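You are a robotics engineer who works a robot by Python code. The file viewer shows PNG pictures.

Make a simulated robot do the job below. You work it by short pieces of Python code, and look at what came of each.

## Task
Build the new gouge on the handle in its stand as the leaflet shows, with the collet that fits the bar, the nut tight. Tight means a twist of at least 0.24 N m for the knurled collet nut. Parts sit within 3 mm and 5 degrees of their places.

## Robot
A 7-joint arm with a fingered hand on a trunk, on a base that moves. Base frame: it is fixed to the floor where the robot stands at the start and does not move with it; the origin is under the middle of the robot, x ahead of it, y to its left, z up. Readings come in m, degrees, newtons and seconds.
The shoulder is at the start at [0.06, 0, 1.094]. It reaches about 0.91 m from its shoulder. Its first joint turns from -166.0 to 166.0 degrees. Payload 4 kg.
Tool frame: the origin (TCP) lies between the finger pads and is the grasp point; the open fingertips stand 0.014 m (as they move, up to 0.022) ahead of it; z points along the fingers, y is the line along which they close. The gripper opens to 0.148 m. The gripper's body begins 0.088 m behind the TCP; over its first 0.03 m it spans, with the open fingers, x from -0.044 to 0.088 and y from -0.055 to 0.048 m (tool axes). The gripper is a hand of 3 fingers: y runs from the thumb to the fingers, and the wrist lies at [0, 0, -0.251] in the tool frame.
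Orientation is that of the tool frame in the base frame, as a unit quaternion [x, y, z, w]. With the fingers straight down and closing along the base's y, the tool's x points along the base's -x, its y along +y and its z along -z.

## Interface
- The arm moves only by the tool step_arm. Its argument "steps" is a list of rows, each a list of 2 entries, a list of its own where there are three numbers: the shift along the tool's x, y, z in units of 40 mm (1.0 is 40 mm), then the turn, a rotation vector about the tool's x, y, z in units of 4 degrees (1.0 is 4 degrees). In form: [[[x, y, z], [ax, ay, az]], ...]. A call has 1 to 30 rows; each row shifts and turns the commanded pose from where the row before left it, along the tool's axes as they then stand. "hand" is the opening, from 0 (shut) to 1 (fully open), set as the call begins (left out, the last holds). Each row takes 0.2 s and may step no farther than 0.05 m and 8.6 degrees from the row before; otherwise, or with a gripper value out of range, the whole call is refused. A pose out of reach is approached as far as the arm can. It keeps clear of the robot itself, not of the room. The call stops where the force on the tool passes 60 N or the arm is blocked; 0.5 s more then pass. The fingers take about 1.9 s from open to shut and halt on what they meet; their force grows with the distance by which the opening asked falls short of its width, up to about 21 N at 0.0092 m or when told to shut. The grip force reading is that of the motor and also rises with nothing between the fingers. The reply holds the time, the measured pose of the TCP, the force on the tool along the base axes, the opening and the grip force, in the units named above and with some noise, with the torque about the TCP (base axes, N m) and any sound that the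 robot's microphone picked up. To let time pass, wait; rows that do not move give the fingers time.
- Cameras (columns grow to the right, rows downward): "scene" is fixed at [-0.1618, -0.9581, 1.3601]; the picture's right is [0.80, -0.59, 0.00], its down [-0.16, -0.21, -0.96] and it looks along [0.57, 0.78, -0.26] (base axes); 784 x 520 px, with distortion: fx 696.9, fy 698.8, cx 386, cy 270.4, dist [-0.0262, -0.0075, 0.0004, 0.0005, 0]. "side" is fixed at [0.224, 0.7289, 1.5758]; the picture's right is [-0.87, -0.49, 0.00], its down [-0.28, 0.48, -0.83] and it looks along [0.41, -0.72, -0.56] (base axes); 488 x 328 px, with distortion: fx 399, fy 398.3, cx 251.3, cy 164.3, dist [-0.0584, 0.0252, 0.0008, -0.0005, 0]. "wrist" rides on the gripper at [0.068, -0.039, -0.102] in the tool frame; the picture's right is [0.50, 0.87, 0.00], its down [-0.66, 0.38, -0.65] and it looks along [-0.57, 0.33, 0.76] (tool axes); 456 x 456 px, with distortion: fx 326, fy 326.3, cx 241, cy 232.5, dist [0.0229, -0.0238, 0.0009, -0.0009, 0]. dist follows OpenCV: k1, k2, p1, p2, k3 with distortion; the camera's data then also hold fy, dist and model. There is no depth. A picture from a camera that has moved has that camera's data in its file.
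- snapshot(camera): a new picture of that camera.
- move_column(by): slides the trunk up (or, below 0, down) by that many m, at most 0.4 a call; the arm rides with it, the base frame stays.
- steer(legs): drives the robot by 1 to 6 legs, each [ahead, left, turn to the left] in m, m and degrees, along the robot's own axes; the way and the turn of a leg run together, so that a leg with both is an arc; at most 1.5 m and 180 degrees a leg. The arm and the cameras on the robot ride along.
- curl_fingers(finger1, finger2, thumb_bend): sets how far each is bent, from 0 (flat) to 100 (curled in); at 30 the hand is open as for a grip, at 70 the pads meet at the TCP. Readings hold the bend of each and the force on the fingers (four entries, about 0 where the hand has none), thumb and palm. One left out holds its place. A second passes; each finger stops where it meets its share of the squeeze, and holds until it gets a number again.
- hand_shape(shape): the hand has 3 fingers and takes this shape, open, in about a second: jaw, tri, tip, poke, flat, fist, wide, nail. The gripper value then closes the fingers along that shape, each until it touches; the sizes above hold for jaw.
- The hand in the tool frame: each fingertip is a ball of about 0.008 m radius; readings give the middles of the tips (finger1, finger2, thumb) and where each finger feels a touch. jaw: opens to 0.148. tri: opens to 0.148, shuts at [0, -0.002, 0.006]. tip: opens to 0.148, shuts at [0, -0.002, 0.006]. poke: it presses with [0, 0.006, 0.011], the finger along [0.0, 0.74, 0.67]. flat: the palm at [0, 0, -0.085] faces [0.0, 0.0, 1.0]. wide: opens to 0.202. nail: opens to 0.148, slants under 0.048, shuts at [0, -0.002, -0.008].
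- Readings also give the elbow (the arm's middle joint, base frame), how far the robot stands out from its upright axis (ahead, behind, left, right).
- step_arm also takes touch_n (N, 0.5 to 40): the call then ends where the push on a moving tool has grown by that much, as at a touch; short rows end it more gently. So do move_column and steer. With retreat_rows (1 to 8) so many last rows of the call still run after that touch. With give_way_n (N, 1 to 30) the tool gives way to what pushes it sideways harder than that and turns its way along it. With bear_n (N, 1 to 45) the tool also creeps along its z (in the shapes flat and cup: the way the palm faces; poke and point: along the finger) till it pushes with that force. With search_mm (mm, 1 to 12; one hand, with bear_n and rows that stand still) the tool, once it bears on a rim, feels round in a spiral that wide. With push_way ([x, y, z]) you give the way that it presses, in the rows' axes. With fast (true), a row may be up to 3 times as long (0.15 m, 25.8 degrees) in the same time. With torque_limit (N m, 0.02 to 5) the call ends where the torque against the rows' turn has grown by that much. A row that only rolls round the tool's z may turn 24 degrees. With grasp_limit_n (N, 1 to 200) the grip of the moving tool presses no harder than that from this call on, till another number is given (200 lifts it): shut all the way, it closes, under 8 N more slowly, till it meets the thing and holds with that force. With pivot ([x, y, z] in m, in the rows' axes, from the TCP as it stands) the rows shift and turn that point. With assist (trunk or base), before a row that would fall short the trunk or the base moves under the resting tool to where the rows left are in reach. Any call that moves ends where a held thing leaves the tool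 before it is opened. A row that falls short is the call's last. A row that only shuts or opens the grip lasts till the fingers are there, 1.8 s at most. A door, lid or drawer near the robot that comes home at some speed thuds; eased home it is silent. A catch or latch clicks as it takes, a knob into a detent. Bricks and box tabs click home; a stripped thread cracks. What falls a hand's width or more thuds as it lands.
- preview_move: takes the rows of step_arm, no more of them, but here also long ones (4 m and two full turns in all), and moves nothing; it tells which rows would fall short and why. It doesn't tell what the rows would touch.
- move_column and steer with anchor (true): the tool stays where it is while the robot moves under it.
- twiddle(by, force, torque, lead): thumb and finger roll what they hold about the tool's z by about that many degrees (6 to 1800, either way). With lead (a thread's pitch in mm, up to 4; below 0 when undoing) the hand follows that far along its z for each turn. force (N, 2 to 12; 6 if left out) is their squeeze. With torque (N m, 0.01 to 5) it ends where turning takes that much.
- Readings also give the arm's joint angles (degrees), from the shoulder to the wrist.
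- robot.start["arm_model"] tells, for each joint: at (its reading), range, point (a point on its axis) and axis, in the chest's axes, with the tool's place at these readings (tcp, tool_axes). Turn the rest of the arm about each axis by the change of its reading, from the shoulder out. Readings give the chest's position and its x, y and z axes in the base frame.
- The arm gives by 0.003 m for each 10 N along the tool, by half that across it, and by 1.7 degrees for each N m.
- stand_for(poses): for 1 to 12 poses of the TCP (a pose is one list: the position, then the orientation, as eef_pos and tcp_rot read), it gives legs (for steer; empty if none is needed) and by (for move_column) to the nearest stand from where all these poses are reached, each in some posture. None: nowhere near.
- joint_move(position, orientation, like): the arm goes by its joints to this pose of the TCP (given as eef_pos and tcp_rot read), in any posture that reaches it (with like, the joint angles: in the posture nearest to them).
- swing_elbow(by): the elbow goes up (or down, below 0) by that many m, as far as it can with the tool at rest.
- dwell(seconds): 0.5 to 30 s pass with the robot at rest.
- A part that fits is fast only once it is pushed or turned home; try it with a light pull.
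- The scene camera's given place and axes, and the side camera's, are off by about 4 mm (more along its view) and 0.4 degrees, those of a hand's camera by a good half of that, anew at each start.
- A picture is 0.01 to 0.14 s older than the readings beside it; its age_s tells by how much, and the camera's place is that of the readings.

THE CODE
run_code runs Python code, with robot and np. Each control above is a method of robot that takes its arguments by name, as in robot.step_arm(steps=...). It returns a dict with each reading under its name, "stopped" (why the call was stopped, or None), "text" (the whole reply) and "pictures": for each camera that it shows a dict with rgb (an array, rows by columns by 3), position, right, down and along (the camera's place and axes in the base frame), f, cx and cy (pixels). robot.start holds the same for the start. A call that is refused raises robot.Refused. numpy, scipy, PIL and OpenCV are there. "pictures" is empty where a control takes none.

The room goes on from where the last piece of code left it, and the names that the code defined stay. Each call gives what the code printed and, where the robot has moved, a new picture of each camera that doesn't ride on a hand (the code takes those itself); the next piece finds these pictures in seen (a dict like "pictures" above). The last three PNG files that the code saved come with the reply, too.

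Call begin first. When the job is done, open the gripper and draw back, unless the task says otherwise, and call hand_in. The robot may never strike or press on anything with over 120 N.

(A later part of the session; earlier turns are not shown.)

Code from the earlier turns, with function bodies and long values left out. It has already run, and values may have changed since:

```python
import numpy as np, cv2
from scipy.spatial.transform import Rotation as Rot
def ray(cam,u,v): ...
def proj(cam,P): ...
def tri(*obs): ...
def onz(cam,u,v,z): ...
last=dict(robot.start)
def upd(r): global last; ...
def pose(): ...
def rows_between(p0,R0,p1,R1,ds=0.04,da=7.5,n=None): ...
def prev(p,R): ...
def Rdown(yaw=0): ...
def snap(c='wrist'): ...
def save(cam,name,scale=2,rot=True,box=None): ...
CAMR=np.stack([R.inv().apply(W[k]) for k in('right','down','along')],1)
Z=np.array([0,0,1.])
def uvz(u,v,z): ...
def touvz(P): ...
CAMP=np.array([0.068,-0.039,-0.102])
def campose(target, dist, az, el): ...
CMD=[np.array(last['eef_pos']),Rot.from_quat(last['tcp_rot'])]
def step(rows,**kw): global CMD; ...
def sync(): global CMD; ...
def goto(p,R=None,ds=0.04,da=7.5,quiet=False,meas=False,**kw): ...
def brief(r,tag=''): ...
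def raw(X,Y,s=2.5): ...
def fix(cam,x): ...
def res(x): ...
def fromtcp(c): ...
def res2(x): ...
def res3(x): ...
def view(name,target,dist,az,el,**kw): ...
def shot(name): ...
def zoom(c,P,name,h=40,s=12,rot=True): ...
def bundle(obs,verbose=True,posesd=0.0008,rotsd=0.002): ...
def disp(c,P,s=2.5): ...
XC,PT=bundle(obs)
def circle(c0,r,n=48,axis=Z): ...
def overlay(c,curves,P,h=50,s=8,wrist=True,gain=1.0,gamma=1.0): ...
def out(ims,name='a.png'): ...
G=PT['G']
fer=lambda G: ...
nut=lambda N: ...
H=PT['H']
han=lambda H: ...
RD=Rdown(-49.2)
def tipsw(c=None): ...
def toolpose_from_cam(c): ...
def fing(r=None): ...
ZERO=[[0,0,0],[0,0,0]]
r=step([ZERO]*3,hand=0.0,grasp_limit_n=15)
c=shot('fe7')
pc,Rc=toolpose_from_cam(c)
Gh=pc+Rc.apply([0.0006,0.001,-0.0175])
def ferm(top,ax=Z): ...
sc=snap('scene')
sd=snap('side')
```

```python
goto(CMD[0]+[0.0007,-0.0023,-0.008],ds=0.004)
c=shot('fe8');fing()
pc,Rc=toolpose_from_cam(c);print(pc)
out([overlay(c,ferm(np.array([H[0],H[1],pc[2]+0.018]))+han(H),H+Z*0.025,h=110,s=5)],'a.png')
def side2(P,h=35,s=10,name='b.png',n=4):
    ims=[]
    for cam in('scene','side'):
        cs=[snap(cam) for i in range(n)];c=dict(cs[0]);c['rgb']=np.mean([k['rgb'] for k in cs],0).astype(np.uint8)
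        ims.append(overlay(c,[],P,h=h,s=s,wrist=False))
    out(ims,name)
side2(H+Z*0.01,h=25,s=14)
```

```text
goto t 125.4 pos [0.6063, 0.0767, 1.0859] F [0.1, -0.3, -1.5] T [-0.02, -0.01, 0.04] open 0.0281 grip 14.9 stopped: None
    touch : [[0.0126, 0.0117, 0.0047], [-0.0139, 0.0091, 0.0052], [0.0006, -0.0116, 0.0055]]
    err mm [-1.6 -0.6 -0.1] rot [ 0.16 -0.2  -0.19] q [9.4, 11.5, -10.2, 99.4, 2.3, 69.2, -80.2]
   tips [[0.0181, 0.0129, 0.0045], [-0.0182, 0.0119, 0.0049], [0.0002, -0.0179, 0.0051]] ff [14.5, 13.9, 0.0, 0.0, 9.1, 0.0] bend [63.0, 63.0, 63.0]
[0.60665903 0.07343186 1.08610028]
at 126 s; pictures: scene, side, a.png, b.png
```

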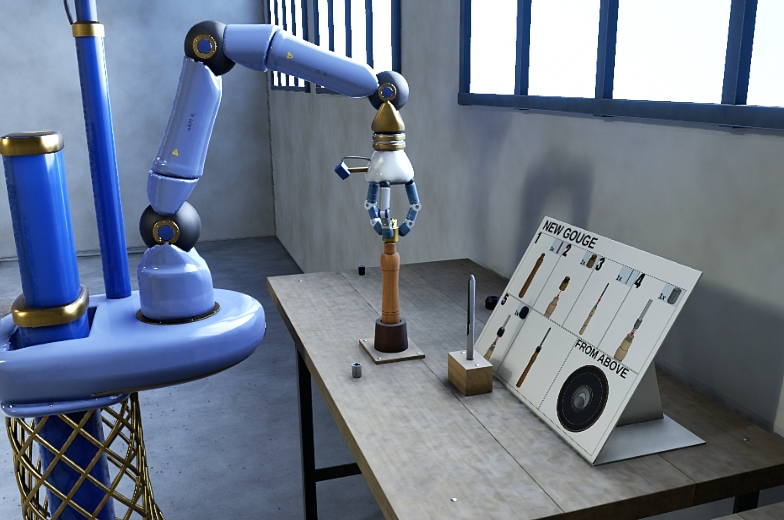

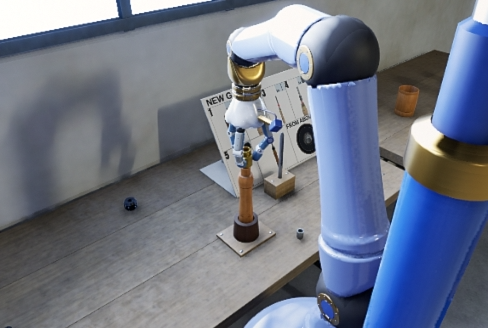

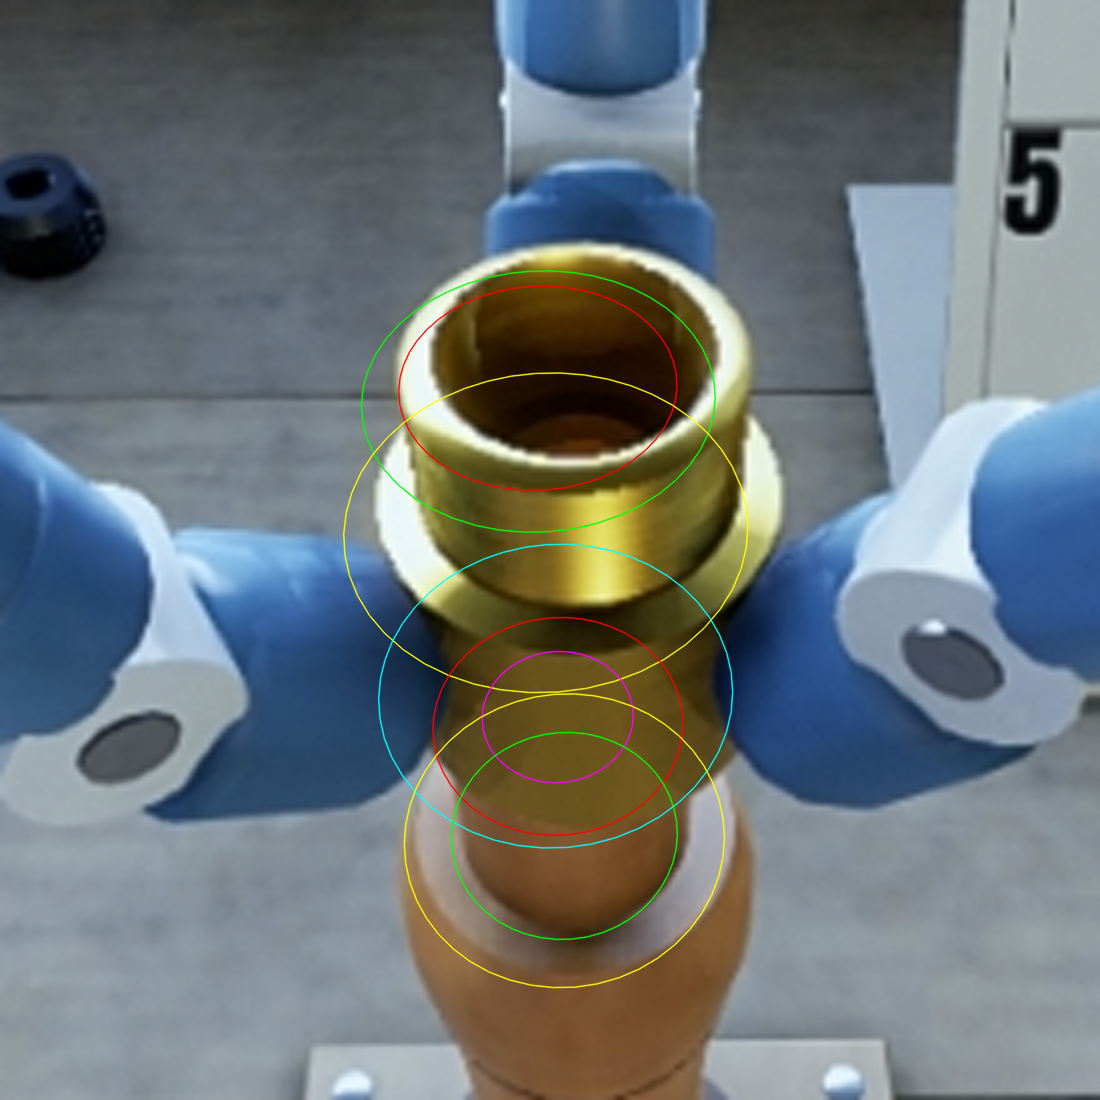

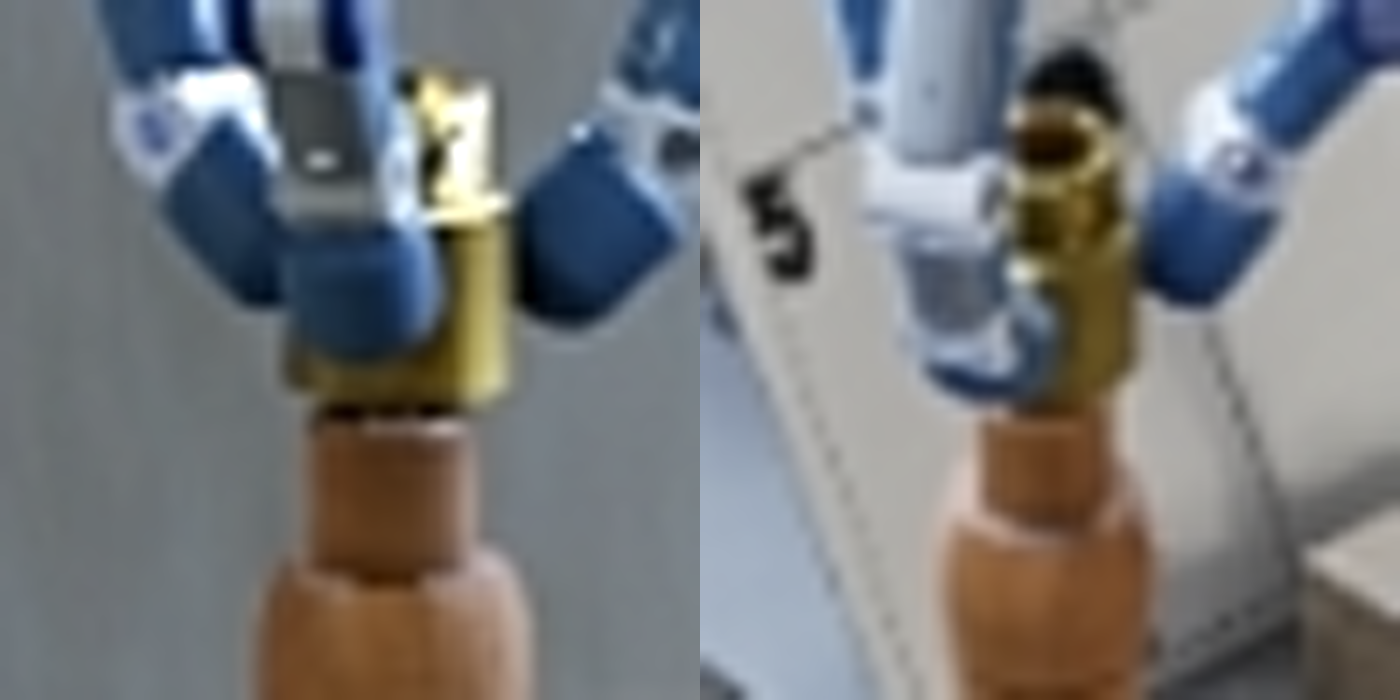

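```python
goto(CMD[0]+[0.0001,0.0012,-0.001],ds=0.004)
c=shot('fe9');print(toolpose_from_cam(c)[0])
r=goto(CMD[0]+[0,0,-0.012],ds=0.002,touch_n=4)
c=shot('fe10');brief(last);fing();pc,Rc=toolpose_from_cam(c);print(pc)
out([overlay(c,ferm(np.array([H[0],H[1],pc[2]+0.018]))+han(H),H+Z*0.015,h=110,s=5)],'a.png')
side2(H+Z*0.01,h=25,s=14)
```

```text
goto t 126.4 pos [0.6072, 0.078, 1.0855] F [0.4, 0.0, -1.6] T [-0.01, 0.01, -0.01] open 0.0277 grip 15.0 stopped: None
    touch : [[0.0119, 0.0115, 0.005], [-0.0139, 0.0088, 0.0049], [0.0009, -0.0127, 0.0051]]
    err mm [-0.8 -0.5  0.5] rot [ 0.06 -0.15 -0.19] q [9.3, 11.3, -10.2, 99.7, 2.3, 69.0, -80.0]
[0.60627052 0.07731325 1.08456672]
goto t 128.5 pos [0.6065, 0.0784, 1.0727] F [-0.1, -0.7, -1.0] T [0.0, 0.0, -0.02] open 0.0276 grip 15.1 stopped: None
    touch : [[0.0139, 0.0115, 0.005], [-0.0128, 0.0094, 0.0052], [0.0008, -0.0128, 0.0052]]
    err mm [-1.5 -0.1 -0.3] rot [ 0.16 -0.2  -0.19] q [9.4, 11.9, -10.1, 101.3, 2.4, 66.9, -80.1]
 t 129.0 pos [0.6064, 0.0784, 1.0729] F [-0.1, 0.2, -1.5] T [0.03, 0.01, 0.0] open 0.0276 grip 15.1 stopped: None
    mean force : [0.28, 0.12, -1.19]
    touch : [[0.014, 0.0107, 0.0054], [-0.013, 0.0084, 0.0049], [0.0005, -0.0124, 0.0053]]
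   tips [[0.0177, 0.0124, 0.0054], [-0.0173, 0.0132, 0.0054], [0.0002, -0.0179, 0.0051]] ff [15.0, 11.9, 0.0, 0.0, 9.4, 0.1] bend [63.0, 63.0, 64.0]
[0.60624745 0.0766349  1.07446409]
at 129 s; pictures: scene, side, a.png, b.png
```

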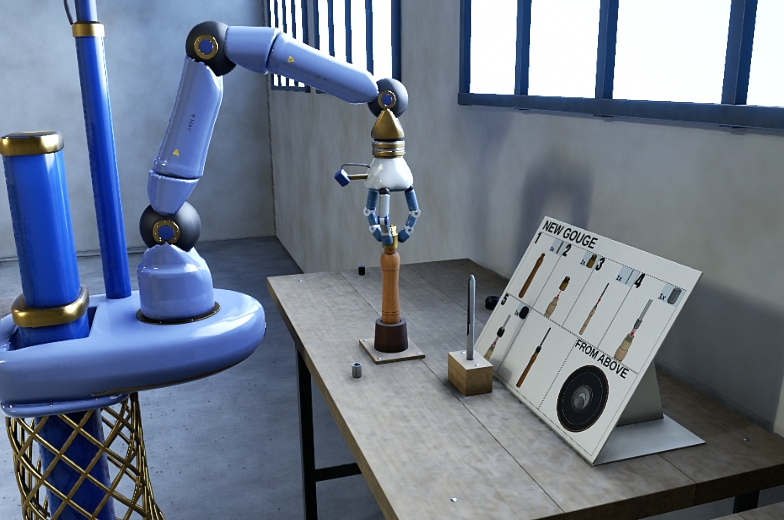

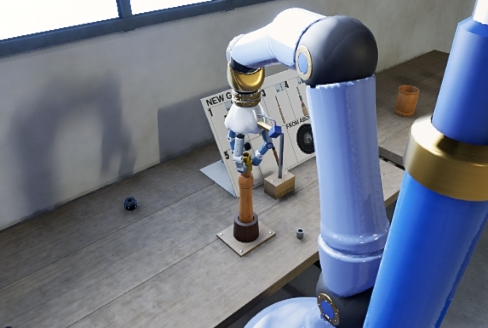

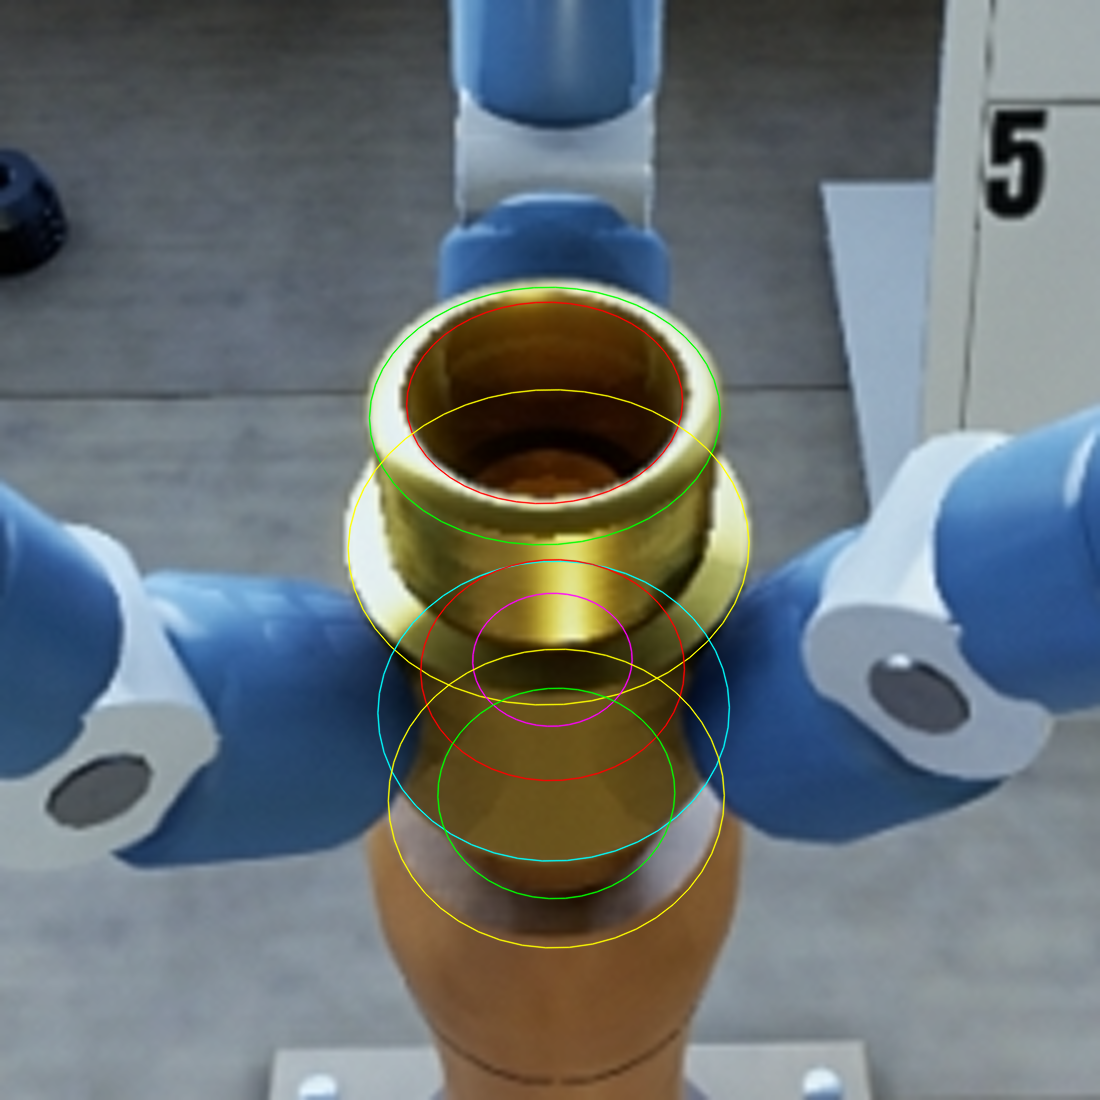

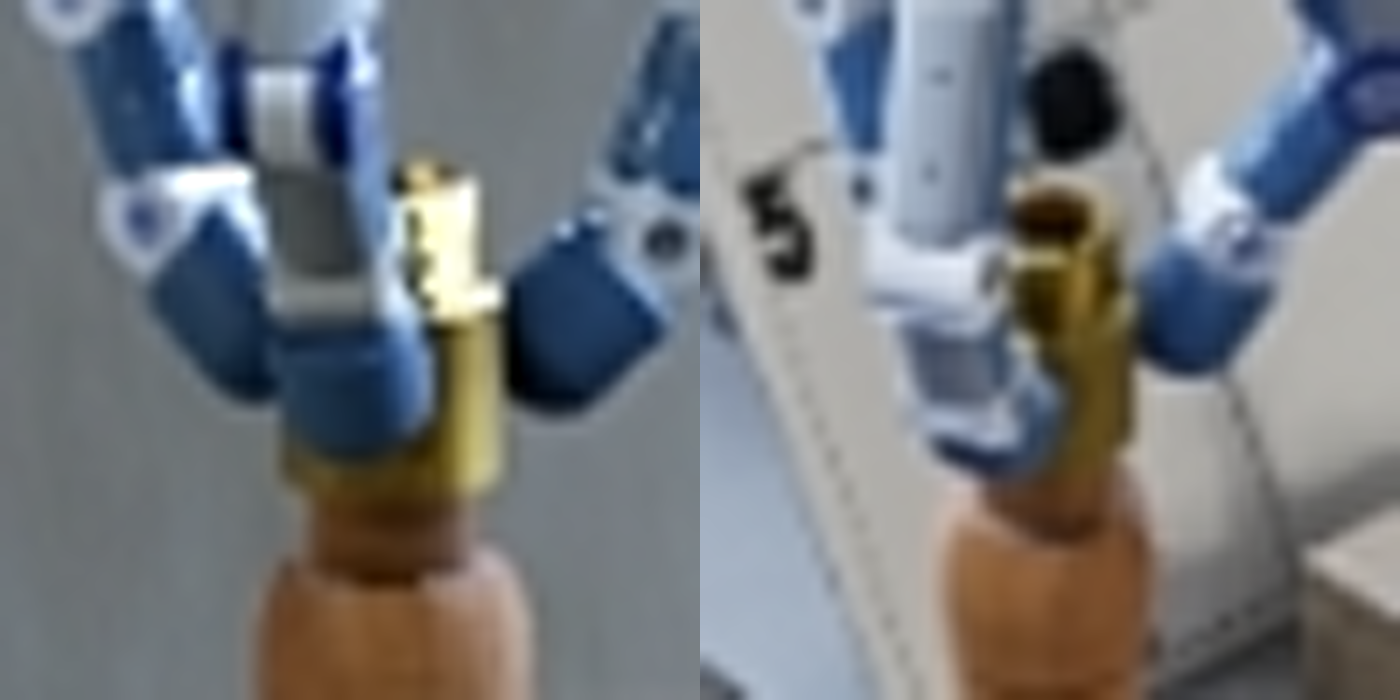

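```python
def down_steps(n,d=0.002,fmax=10,axis=-Z):
    for i in range(n):
        goto(CMD[0]+np.array(axis)*d,quiet=True)
        r=step([ZERO]*2)
        print(np.round(CMD[0],4),r['eef_pos'],'F',r.get('mean force'),'T',r['wrist_torque'],'tipz',[t[2] for t in r['fingertips']],r['stopped'],[ (k,r[k]) for k in r if 'sound' in k or 'hear' in k])
        if np.linalg.norm(r['mean force'])>fmax:break
    return r
r=down_steps(9,fmax=12)
print(r['text'])
c=shot('fe11');pc,Rc=toolpose_from_cam(c);print(pc)
out([overlay(c,ferm(np.array([H[0],H[1],1.038+0.039]))+han(H),H+Z*0.0,h=110,s=5)],'a.png')
side2(H,h=25,s=14)
```

```text
[0.608  0.0785 1.071 ] [0.6066, 0.0776, 1.0712] F [-0.03, 0.08, -0.96] T [-0.01, -0.01, 0.0] tipz [0.0054, 0.0054, 0.0051] None []
[0.608  0.0785 1.069 ] [0.6057, 0.078, 1.0702] F [-0.04, 0.25, -1.04] T [0.0, -0.01, 0.02] tipz [0.0043, 0.0052, 0.0051] None []
[0.608  0.0785 1.067 ] [0.6068, 0.0788, 1.0685] F [0.04, 0.19, -0.9] T [0.02, -0.03, -0.02] tipz [0.0043, 0.0049, 0.0051] None []
[0.608  0.0785 1.065 ] [0.607, 0.0782, 1.0661] F [-0.14, 0.15, -1.33] T [0.03, 0.03, -0.01] tipz [0.0043, 0.0049, 0.0051] None []
[0.608  0.0785 1.063 ] [0.6072, 0.078, 1.0633] F [0.41, -0.41, -1.35] T [0.0, -0.01, 0.0] tipz [0.0043, 0.0049, 0.0051] None []
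[0.608  0.0785 1.061 ] [0.6062, 0.0773, 1.0601] F [0.18, 0.24, -1.19] T [-0.01, 0.01, -0.01] tipz [0.0043, 0.0049, 0.0051] None []
[0.608  0.0785 1.059 ] [0.6072, 0.0782, 1.0595] F [0.29, 0.46, -0.26] T [-0.06, 0.0, 0.0] tipz [0.0043, 0.0049, 0.0051] None []
[0.608  0.0785 1.057 ] [0.6056, 0.0783, 1.059] F [0.0, -0.7, 4.68] T [0.02, -0.03, -0.01] tipz [0.0056, 0.0049, 0.0051] None []
[0.608  0.0785 1.055 ] [0.6061, 0.0766, 1.0586] F [0.3, -0.2, 7.37] T [-0.02, -0.01, -0.02] tipz [0.0056, 0.0049, 0.0051] None []
time_s: 138.2
eef_pos: [0.6061, 0.0766, 1.0586]
tcp_rot: [0.419, 0.908, 0.001, 0.003]
ft_force: [0.6, 0.5, 7.5]
mean force: [0.3, -0.2, 7.37]
wrist_torque: [-0.02, -0.01, -0.02]
opening: 0.0282
finger_force: 15.2
shape: jaw
bend: [63.0, 63.0, 63.0]
finger forces: [15.2, 14.1, 0.1, 0.1, 11.7, 0.0]
fingertips: [[0.0181, 0.0122, 0.0056], [-0.0172, 0.0116, 0.0049], [0.0002, -0.0179, 0.0051]]
touch: [[0.014, 0.0111, 0.005], [-0.0137, 0.009, 0.005], [0.0012, -0.0131, 0.005]]
joint angles: [9.5, 12.5, -10.0, 103.1, 2.6, 64.3, -80.3]
elbow: [0.3665, 0.2743, 1.4187]
joints allow a turn about the tool's z of: [310.0, -90.0]
trunk travel left (down, up): [-0.529, 0.061]
robot x, y, heading: [0.2164, 0.3507, -19.3]
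stands out: [0.519, 0.334, 0.328, 0.328]
chest position: [0.2197, 0.3511, 1.0947]
chest axes: [[0.9433, -0.3321, 0.0003], [0.3321, 0.9433, -0.0002], [-0.0002, 0.0003, 1.0]]
[0.60557245 0.07546752 1.05786884]
at 139 s; pictures: scene, side, a.png, b.png
```

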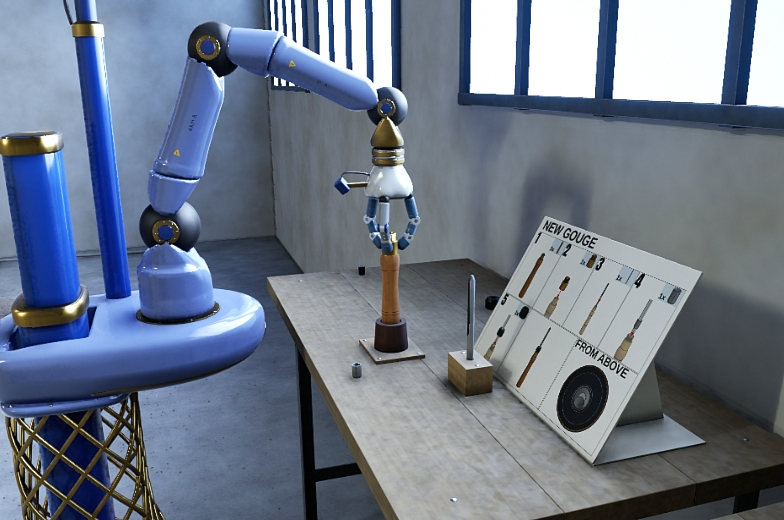

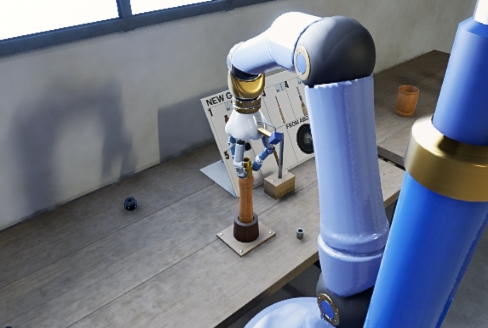

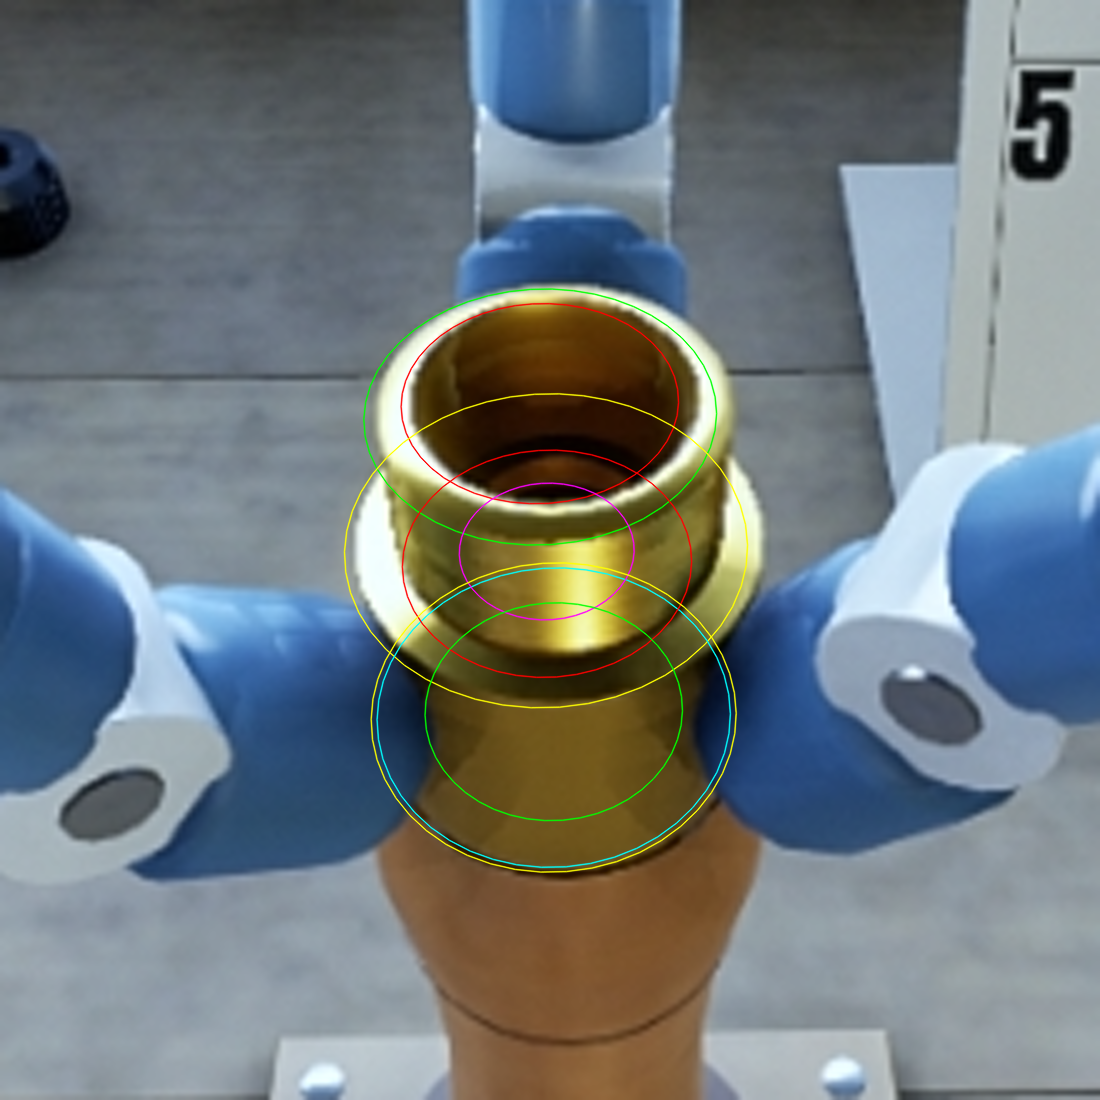

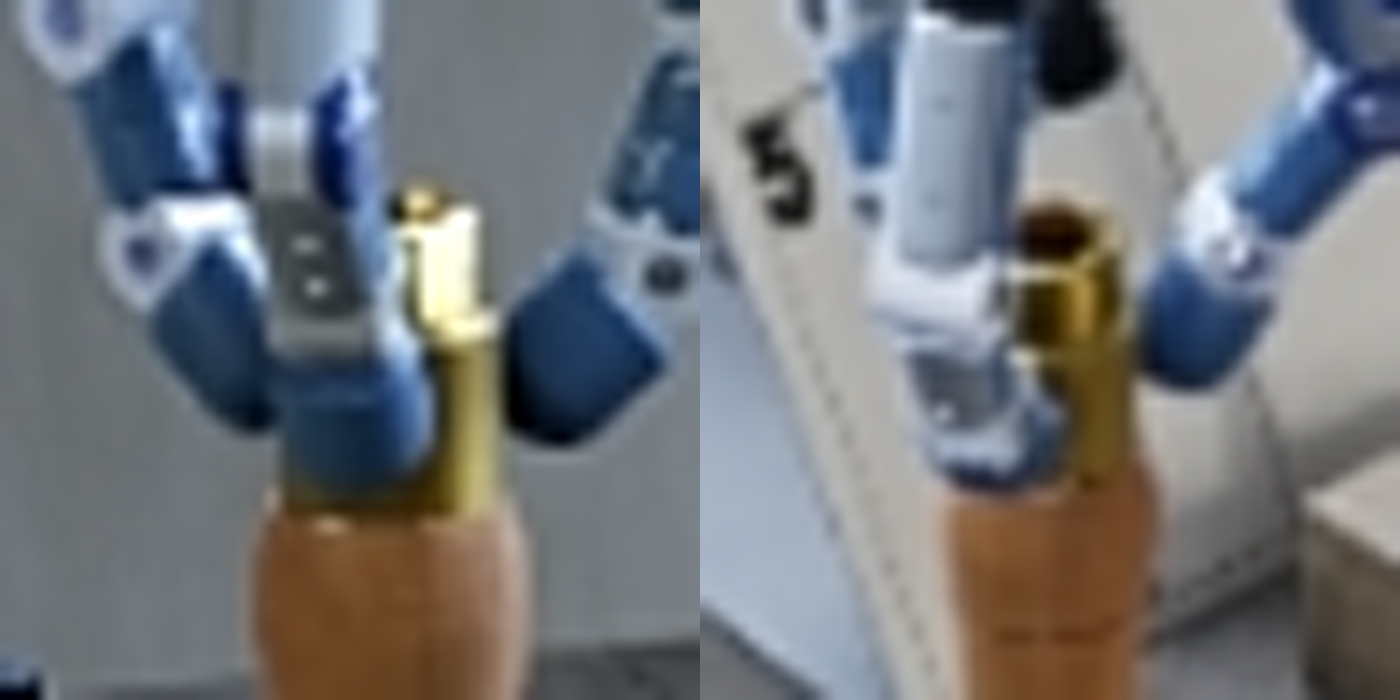

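```python
r=step([ZERO]*3,hand=0.0,grasp_limit_n=200);brief(r);fing()
r=down_steps(5,d=0.0015,fmax=20)
print(r['text'][:600])
zc=CMD[0][2]
goto([CMD[0][0],CMD[0][1],1.0595],quiet=True)
r=step([ZERO]*3);brief(r);fing()
r=down_steps(4,d=0.001,fmax=5,axis=Z)
c=shot('fe12');pc,Rc=toolpose_from_cam(c);print(pc)
out([overlay(c,ferm(np.array([H[0],H[1],1.038+0.039]))+han(H),H+Z*0.0,h=110,s=5)],'a.png')
side2(H,h=25,s=14)
```

```text
t 139.4 pos [0.6061, 0.0766, 1.0584] F [0.4, 0.1, 7.4] T [0.03, 0.0, 0.0] open 0.0283 grip 21.2 stopped: None
    mean force : [0.58, -0.04, 6.88]
    touch : [[0.0133, 0.011, 0.0045], [-0.0128, 0.009, 0.0051], [0.0007, -0.013, 0.0037]]
   tips [[0.0177, 0.0119, 0.0033], [-0.0172, 0.0116, 0.0049], [-0.0006, -0.0172, 0.0029]] ff [20.2, 19.2, 0.0, 0.1, 16.3, 0.0] bend [63.0, 64.0, 64.0]
[0.608  0.0785 1.0535] [0.6074, 0.078, 1.0589] F [0.74, 0.46, 9.5] T [0.03, -0.01, -0.01] tipz [0.0033, 0.0049, 0.0029] None []
[0.608  0.0785 1.052 ] [0.6075, 0.0781, 1.0586] F [-0.1, -0.32, 12.75] T [0.02, 0.0, 0.01] tipz [0.0033, 0.0049, 0.0029] None []
[0.608  0.0785 1.0505] [0.6078, 0.0763, 1.0577] F [0.0, 0.13, 16.96] T [0.03, 0.0, 0.04] tipz [0.0033, 0.0039, 0.0029] None []
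[0.608  0.0785 1.049 ] [0.6078, 0.0765, 1.0573] F [0.46, -0.06, 19.7] T [0.05, -0.03, 0.01] tipz [0.0033, 0.0036, 0.0032] None []
[0.608  0.0785 1.0475] [0.6069, 0.0762, 1.0569] F [0.47, -0.7, 22.06] T [0.01, -0.03, 0.03] tipz [0.0033, 0.0036, 0.0032] None []
time_s: 144.1
eef_pos: [0.6069, 0.0762, 1.0569]
tcp_rot: [0.419, 0.908, 0.001, 0.004]
ft_force: [0.4, 0.3, 21.6]
mean force: [0.47, -0.7, 22.06]
wrist_torque: [0.01, -0.03, 0.03]
opening: 0.03
finger_force: 21.0
shape: jaw
bend: [64.0, 64.0, 63.0]
finger forces: [21.3, 21.7, 0.0, 0.0, 21.5, 0.0]
fingertips: [[0.0177, 0.0119, 0.0033], [-0.0182, 0.0097, 0.0036], [-0.0008, -0.0179, 0.0032]]
touch: [[0.015, 0.0097, 0.0035], [-0.0126, 0.0085, 0.0049], [0.0016, -0.013, 0.0042]]
joint angles: [9.5, 12.7, -9.9, 103.3, 2.7, 63.8, -80.4]
elbow: [0.3723, 0.2738, 1.4134]
joints allow a turn about the tool
 t 145.4 pos [0.6075, 0.0787, 1.059] F [0.5, -0.2, -1.4] T [0.0, -0.04, 0.02] open 0.0298 grip 21.5 stopped: None
    mean force : [-0.07, -0.24, -1.87]
    touch : [[0.014, 0.0099, 0.0044], [-0.0134, 0.0081, 0.0046], [0.0014, -0.0126, 0.0037]]
   tips [[0.0187, 0.0105, 0.0041], [-0.0173, 0.0105, 0.0057], [-0.0008, -0.0179, 0.0032]] ff [17.9, 19.0, 0.1, 0.0, 18.6, 0.0] bend [63.0, 64.0, 63.0]
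[0.608  0.0785 1.0605] [0.6071, 0.0781, 1.0615] F [-0.01, -0.18, -2.05] T [0.05, 0.01, -0.02] tipz [0.0041, 0.0057, 0.0032] None []
[0.608  0.0785 1.0615] [0.6063, 0.0781, 1.0613] F [-0.04, 0.17, -2.21] T [0.03, 0.02, 0.02] tipz [0.0041, 0.0057, 0.0032] None []
[0.608  0.0785 1.0625] [0.6063, 0.0793, 1.0626] F [-0.06, -0.09, -1.93] T [0.04, 0.02, 0.0] tipz [0.0041, 0.0057, 0.0032] None []
[0.608  0.0785 1.0635] [0.607, 0.0787, 1.0641] F [0.13, -0.06, -2.18] T [0.01, 0.01, 0.02] tipz [0.0041, 0.0057, 0.0032] None []
[0.60652653 0.07675929 1.06389552]
at 150 s; pictures: scene, side, a.png, b.png
```

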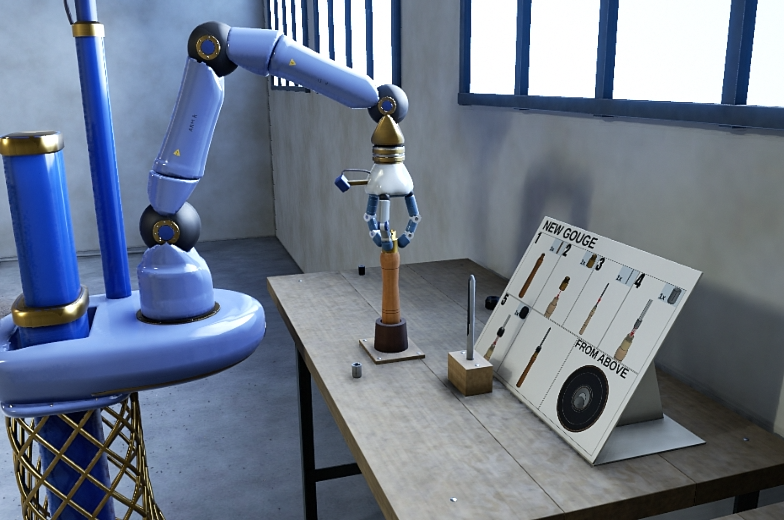

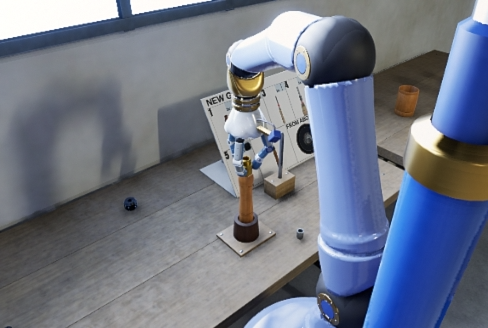

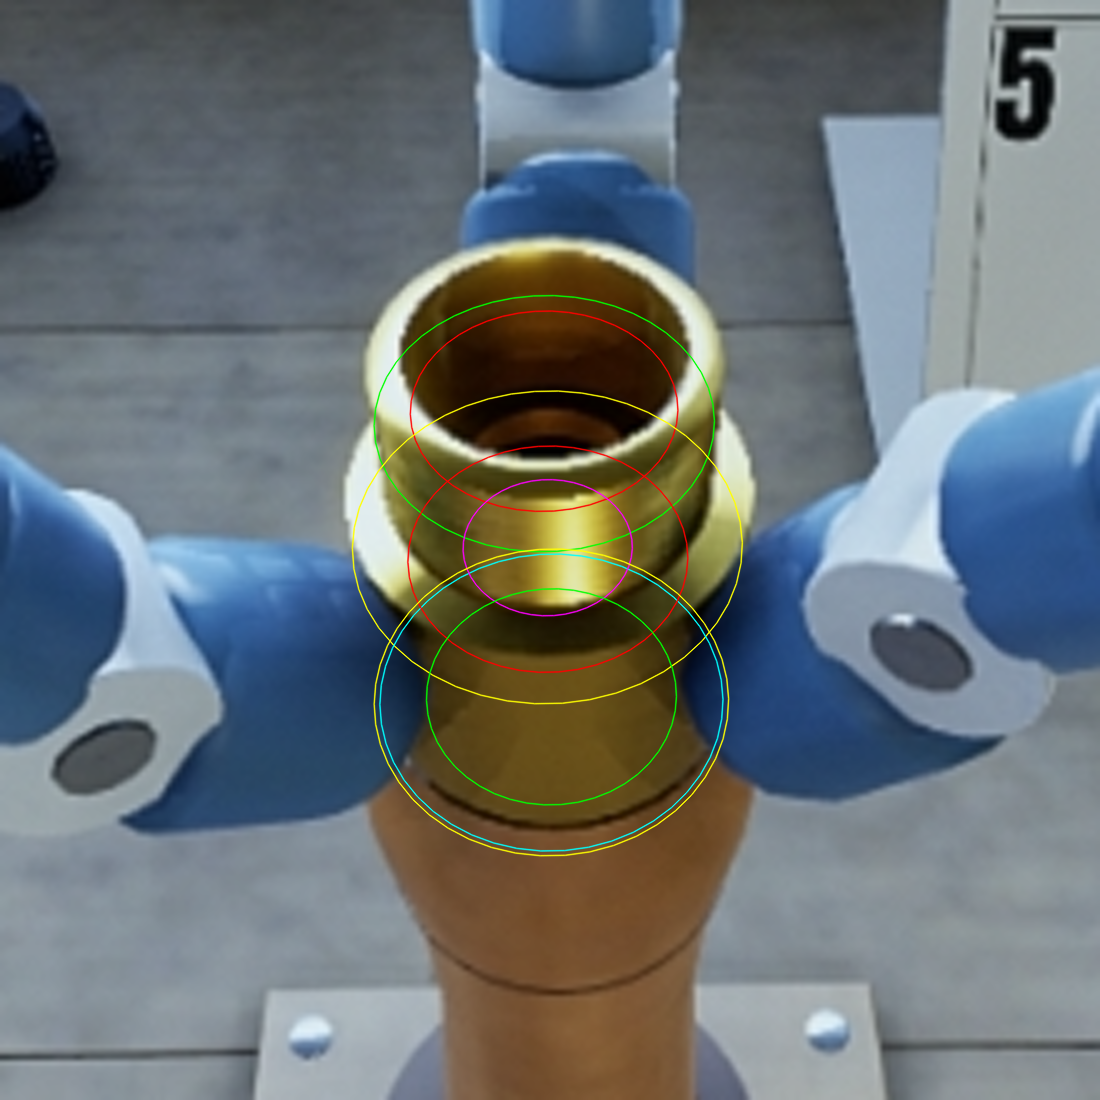

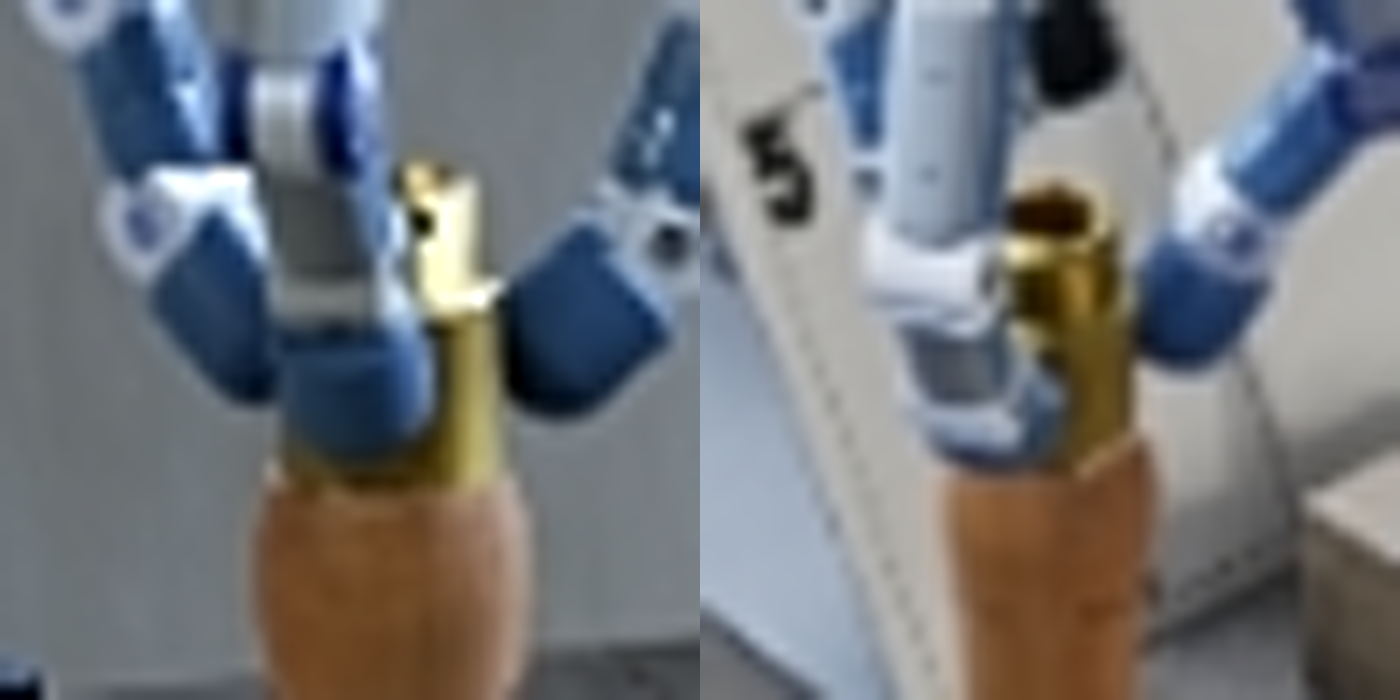

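```python
r=down_steps(5,d=0.0015,fmax=3.5)
def Tmean(n=8):
    Ts=[];Fs=[]
    for i in range(n):
        r=step([ZERO]);Ts.append(r['wrist_torque']);Fs.append(r['ft_force'])
    return np.mean(Fs,0).round(2),np.mean(Ts,0).round(3)
print(Tmean())
for i in range(5):
    r=step([[[0,0,0],[0,0,0.5]]]);F,T=Tmean(4);print(2*(i+1),F,T,last['tcp_rot'],r['stopped'])
    if abs(T[2])>0.2:break
nturn=i+1
c=shot('fe13');save(c,'a.png',2)
r=step([[[0,0,0],[0,0,-0.5]]]*nturn);print(Tmean())
```

```text
[0.608  0.0785 1.062 ] [0.6077, 0.0791, 1.061] F [0.23, 0.06, -2.11] T [-0.01, -0.04, -0.03] tipz [0.0041, 0.0057, 0.0032] None []
[0.608  0.0785 1.0605] [0.608, 0.0787, 1.0613] F [0.13, 0.22, -2.23] T [-0.01, -0.01, -0.01] tipz [0.0041, 0.0057, 0.0032] None []
[0.608  0.0785 1.059 ] [0.6058, 0.0778, 1.0591] F [-0.01, 0.08, 0.48] T [0.0, -0.01, -0.01] tipz [0.0041, 0.0036, 0.0032] None []
[0.608  0.0785 1.0575] [0.6063, 0.0772, 1.0588] F [0.1, -0.31, 2.69] T [0.01, -0.01, -0.01] tipz [0.0041, 0.0036, 0.0032] None []
[0.608  0.0785 1.056 ] [0.6064, 0.0771, 1.0586] F [0.26, -0.09, 5.64] T [0.04, 0.0, -0.02] tipz [0.0041, 0.0036, 0.0032] None []
(array([0.14, 0.06, 5.29]), array([0.003, 0.011, 0.001]))
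2 [ 0.   -0.35  6.08] [0.018 0.018 0.053] [0.43, 0.903, 0.001, 0.003] None
4 [ 0.57 -0.55  5.42] [0.008 0.022 0.055] [0.448, 0.894, 0.0, 0.001] None
6 [ 0.5  -0.35  4.98] [0.01  0.005 0.062] [0.463, 0.887, 0.001, 0.002] None
8 [ 0.1  -0.28  5.45] [ 0.015 -0.008  0.053] [0.477, 0.879, 0.002, 0.001] None
10 [-0.85 -0.2   5.38] [0.01  0.012 0.028] [0.492, 0.871, 0.001, 0.002] None
(array([-0.07, -0.1 ,  5.46]), array([-0.012, -0.004, -0.057]))
at 170 s; pictures: scene, side, a.png
```

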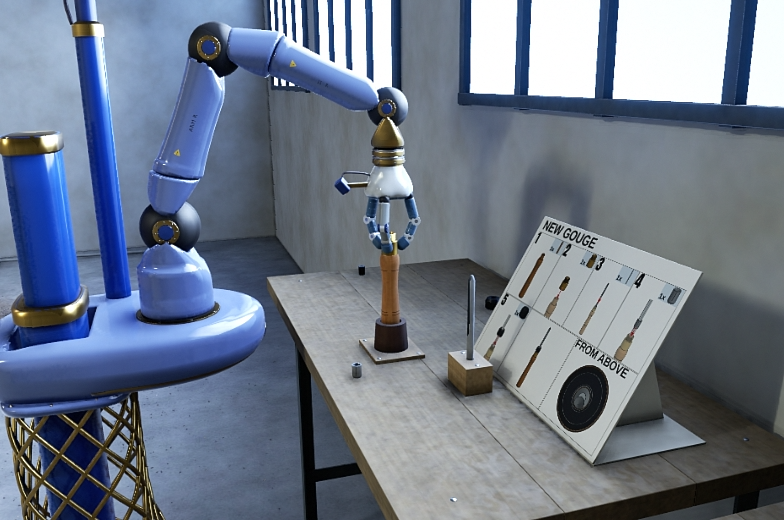

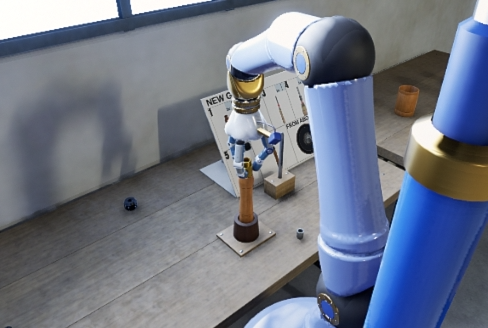

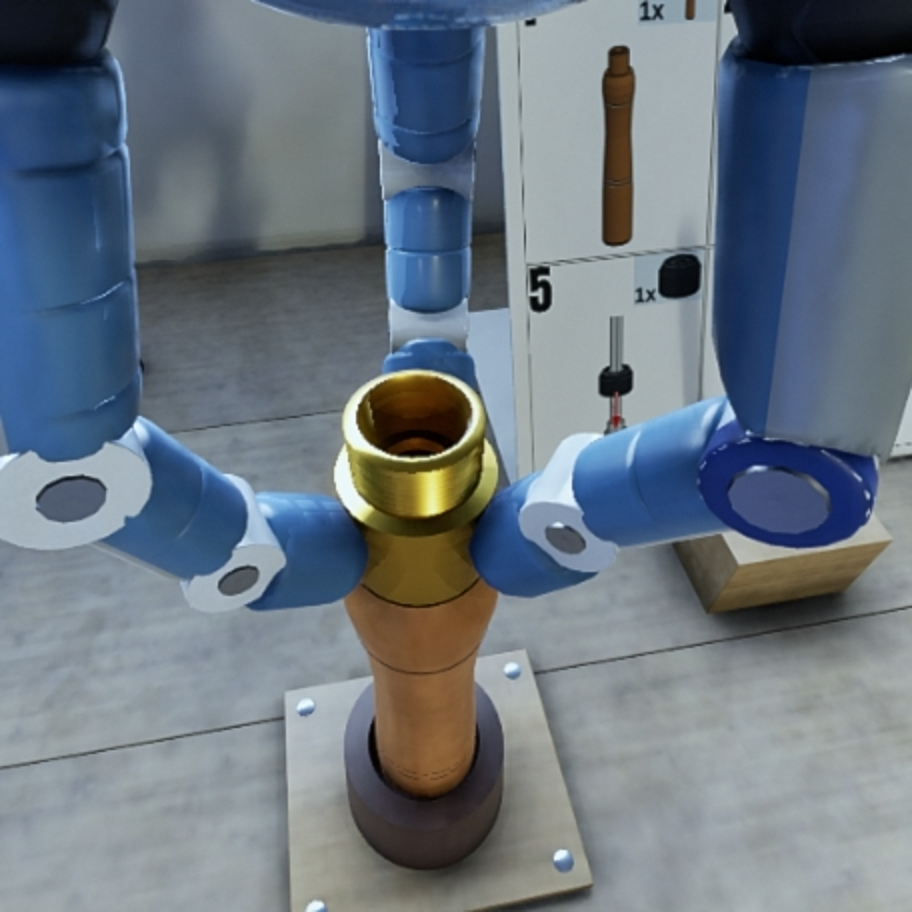

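```python
def avgsnap(cam,n=4):
    cs=[snap(cam) for i in range(n)];c=dict(cs[0]);c['rgb']=np.mean([k['rgb'] for k in cs],0).round().astype(np.uint8);return c
a0=avgsnap('wrist');s0=avgsnap('scene')
for i in range(5):
    r=step([[[0,0,0],[0,0,1.25]]],torque_limit=0.3);F,T=Tmean(3);print(5*(i+1),F,T,last['tcp_rot'],r['stopped'])
    if r['stopped']:break
a1=avgsnap('wrist');s1=avgsnap('scene')
Pm=np.array([H[0],H[1],0.97])
out([overlay(a0,[],Pm,h=70,s=4),overlay(a1,[],Pm,h=70,s=4)],'a.png')
out([overlay(s0,[],Pm,h=50,s=7,wrist=False,gain=1.4),overlay(s1,[],Pm,h=50,s=7,wrist=False,gain=1.4)],'b.png')
goto(CMD[0]+[0,0,-0.007],ds=0.002,quiet=True);print('pressed',Tmean(4))
for i in range(5):
    r=step([[[0,0,0],[0,0,-1.25]]]);F,T=Tmean(4);print(25-5*(i+1),F,T,last['tcp_rot'],r['stopped'])
goto(CMD[0]+[0,0,0.007],ds=0.002,quiet=True);print(Tmean(4));fing()
```

```text
5 [-0.13 -0.7   3.73] [0.043 0.013 0.063] [0.456, 0.89, 0.0, 0.0] None
10 [ 0.03 -0.13  3.  ] [0.037 0.023 0.05 ] [0.494, 0.87, 0.001, 0.001] None
15 [-0.63 -0.33  5.5 ] [ 0.033 -0.003  0.047] [0.531, 0.847, 0.001, 0.002] None
20 [-0.13  0.53  5.2 ] [ 0.037 -0.043  0.037] [0.567, 0.824, 0.001, 0.003] None
25 [-0.27  0.2   4.8 ] [ 0.057 -0.043  0.027] [0.603, 0.798, -0.002, 0.001] None
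pressed (array([ 0.32, -0.22, 18.98]), array([ 0.07, -0.04,  0.03]))
20 [ 0.02  0.18 17.92] [ 0.015 -0.02  -0.082] [0.572, 0.82, 0.0, 0.003] None
15 [-0.22 -0.4  17.23] [ 0.025  0.002 -0.12 ] [0.533, 0.846, 0.0, 0.004] None
10 [-0.08 -0.38 17.45] [ 0.015 -0.008 -0.098] [0.498, 0.867, 0.001, 0.002] None
5 [-0.07 -0.05 17.4 ] [ 0.042 -0.005 -0.055] [0.455, 0.89, 0.001, 0.003] None
0 [-0.18 -0.3  17.68] [ 0.042 -0.025 -0.152] [0.419, 0.908, -0.001, 0.001] None
(array([0.4 , 0.08, 3.25]), array([ 0.048, -0.002,  0.032]))
   tips [[0.0199, 0.0106, 0.004], [-0.0171, 0.0101, 0.0042], [-0.0002, -0.018, 0.0036]] ff [19.9, 17.7, 0.0, 0.0, 18.0, 0.1] bend [63.0, 65.0, 63.0]
at 192 s; pictures: scene, side, a.png, b.png
```

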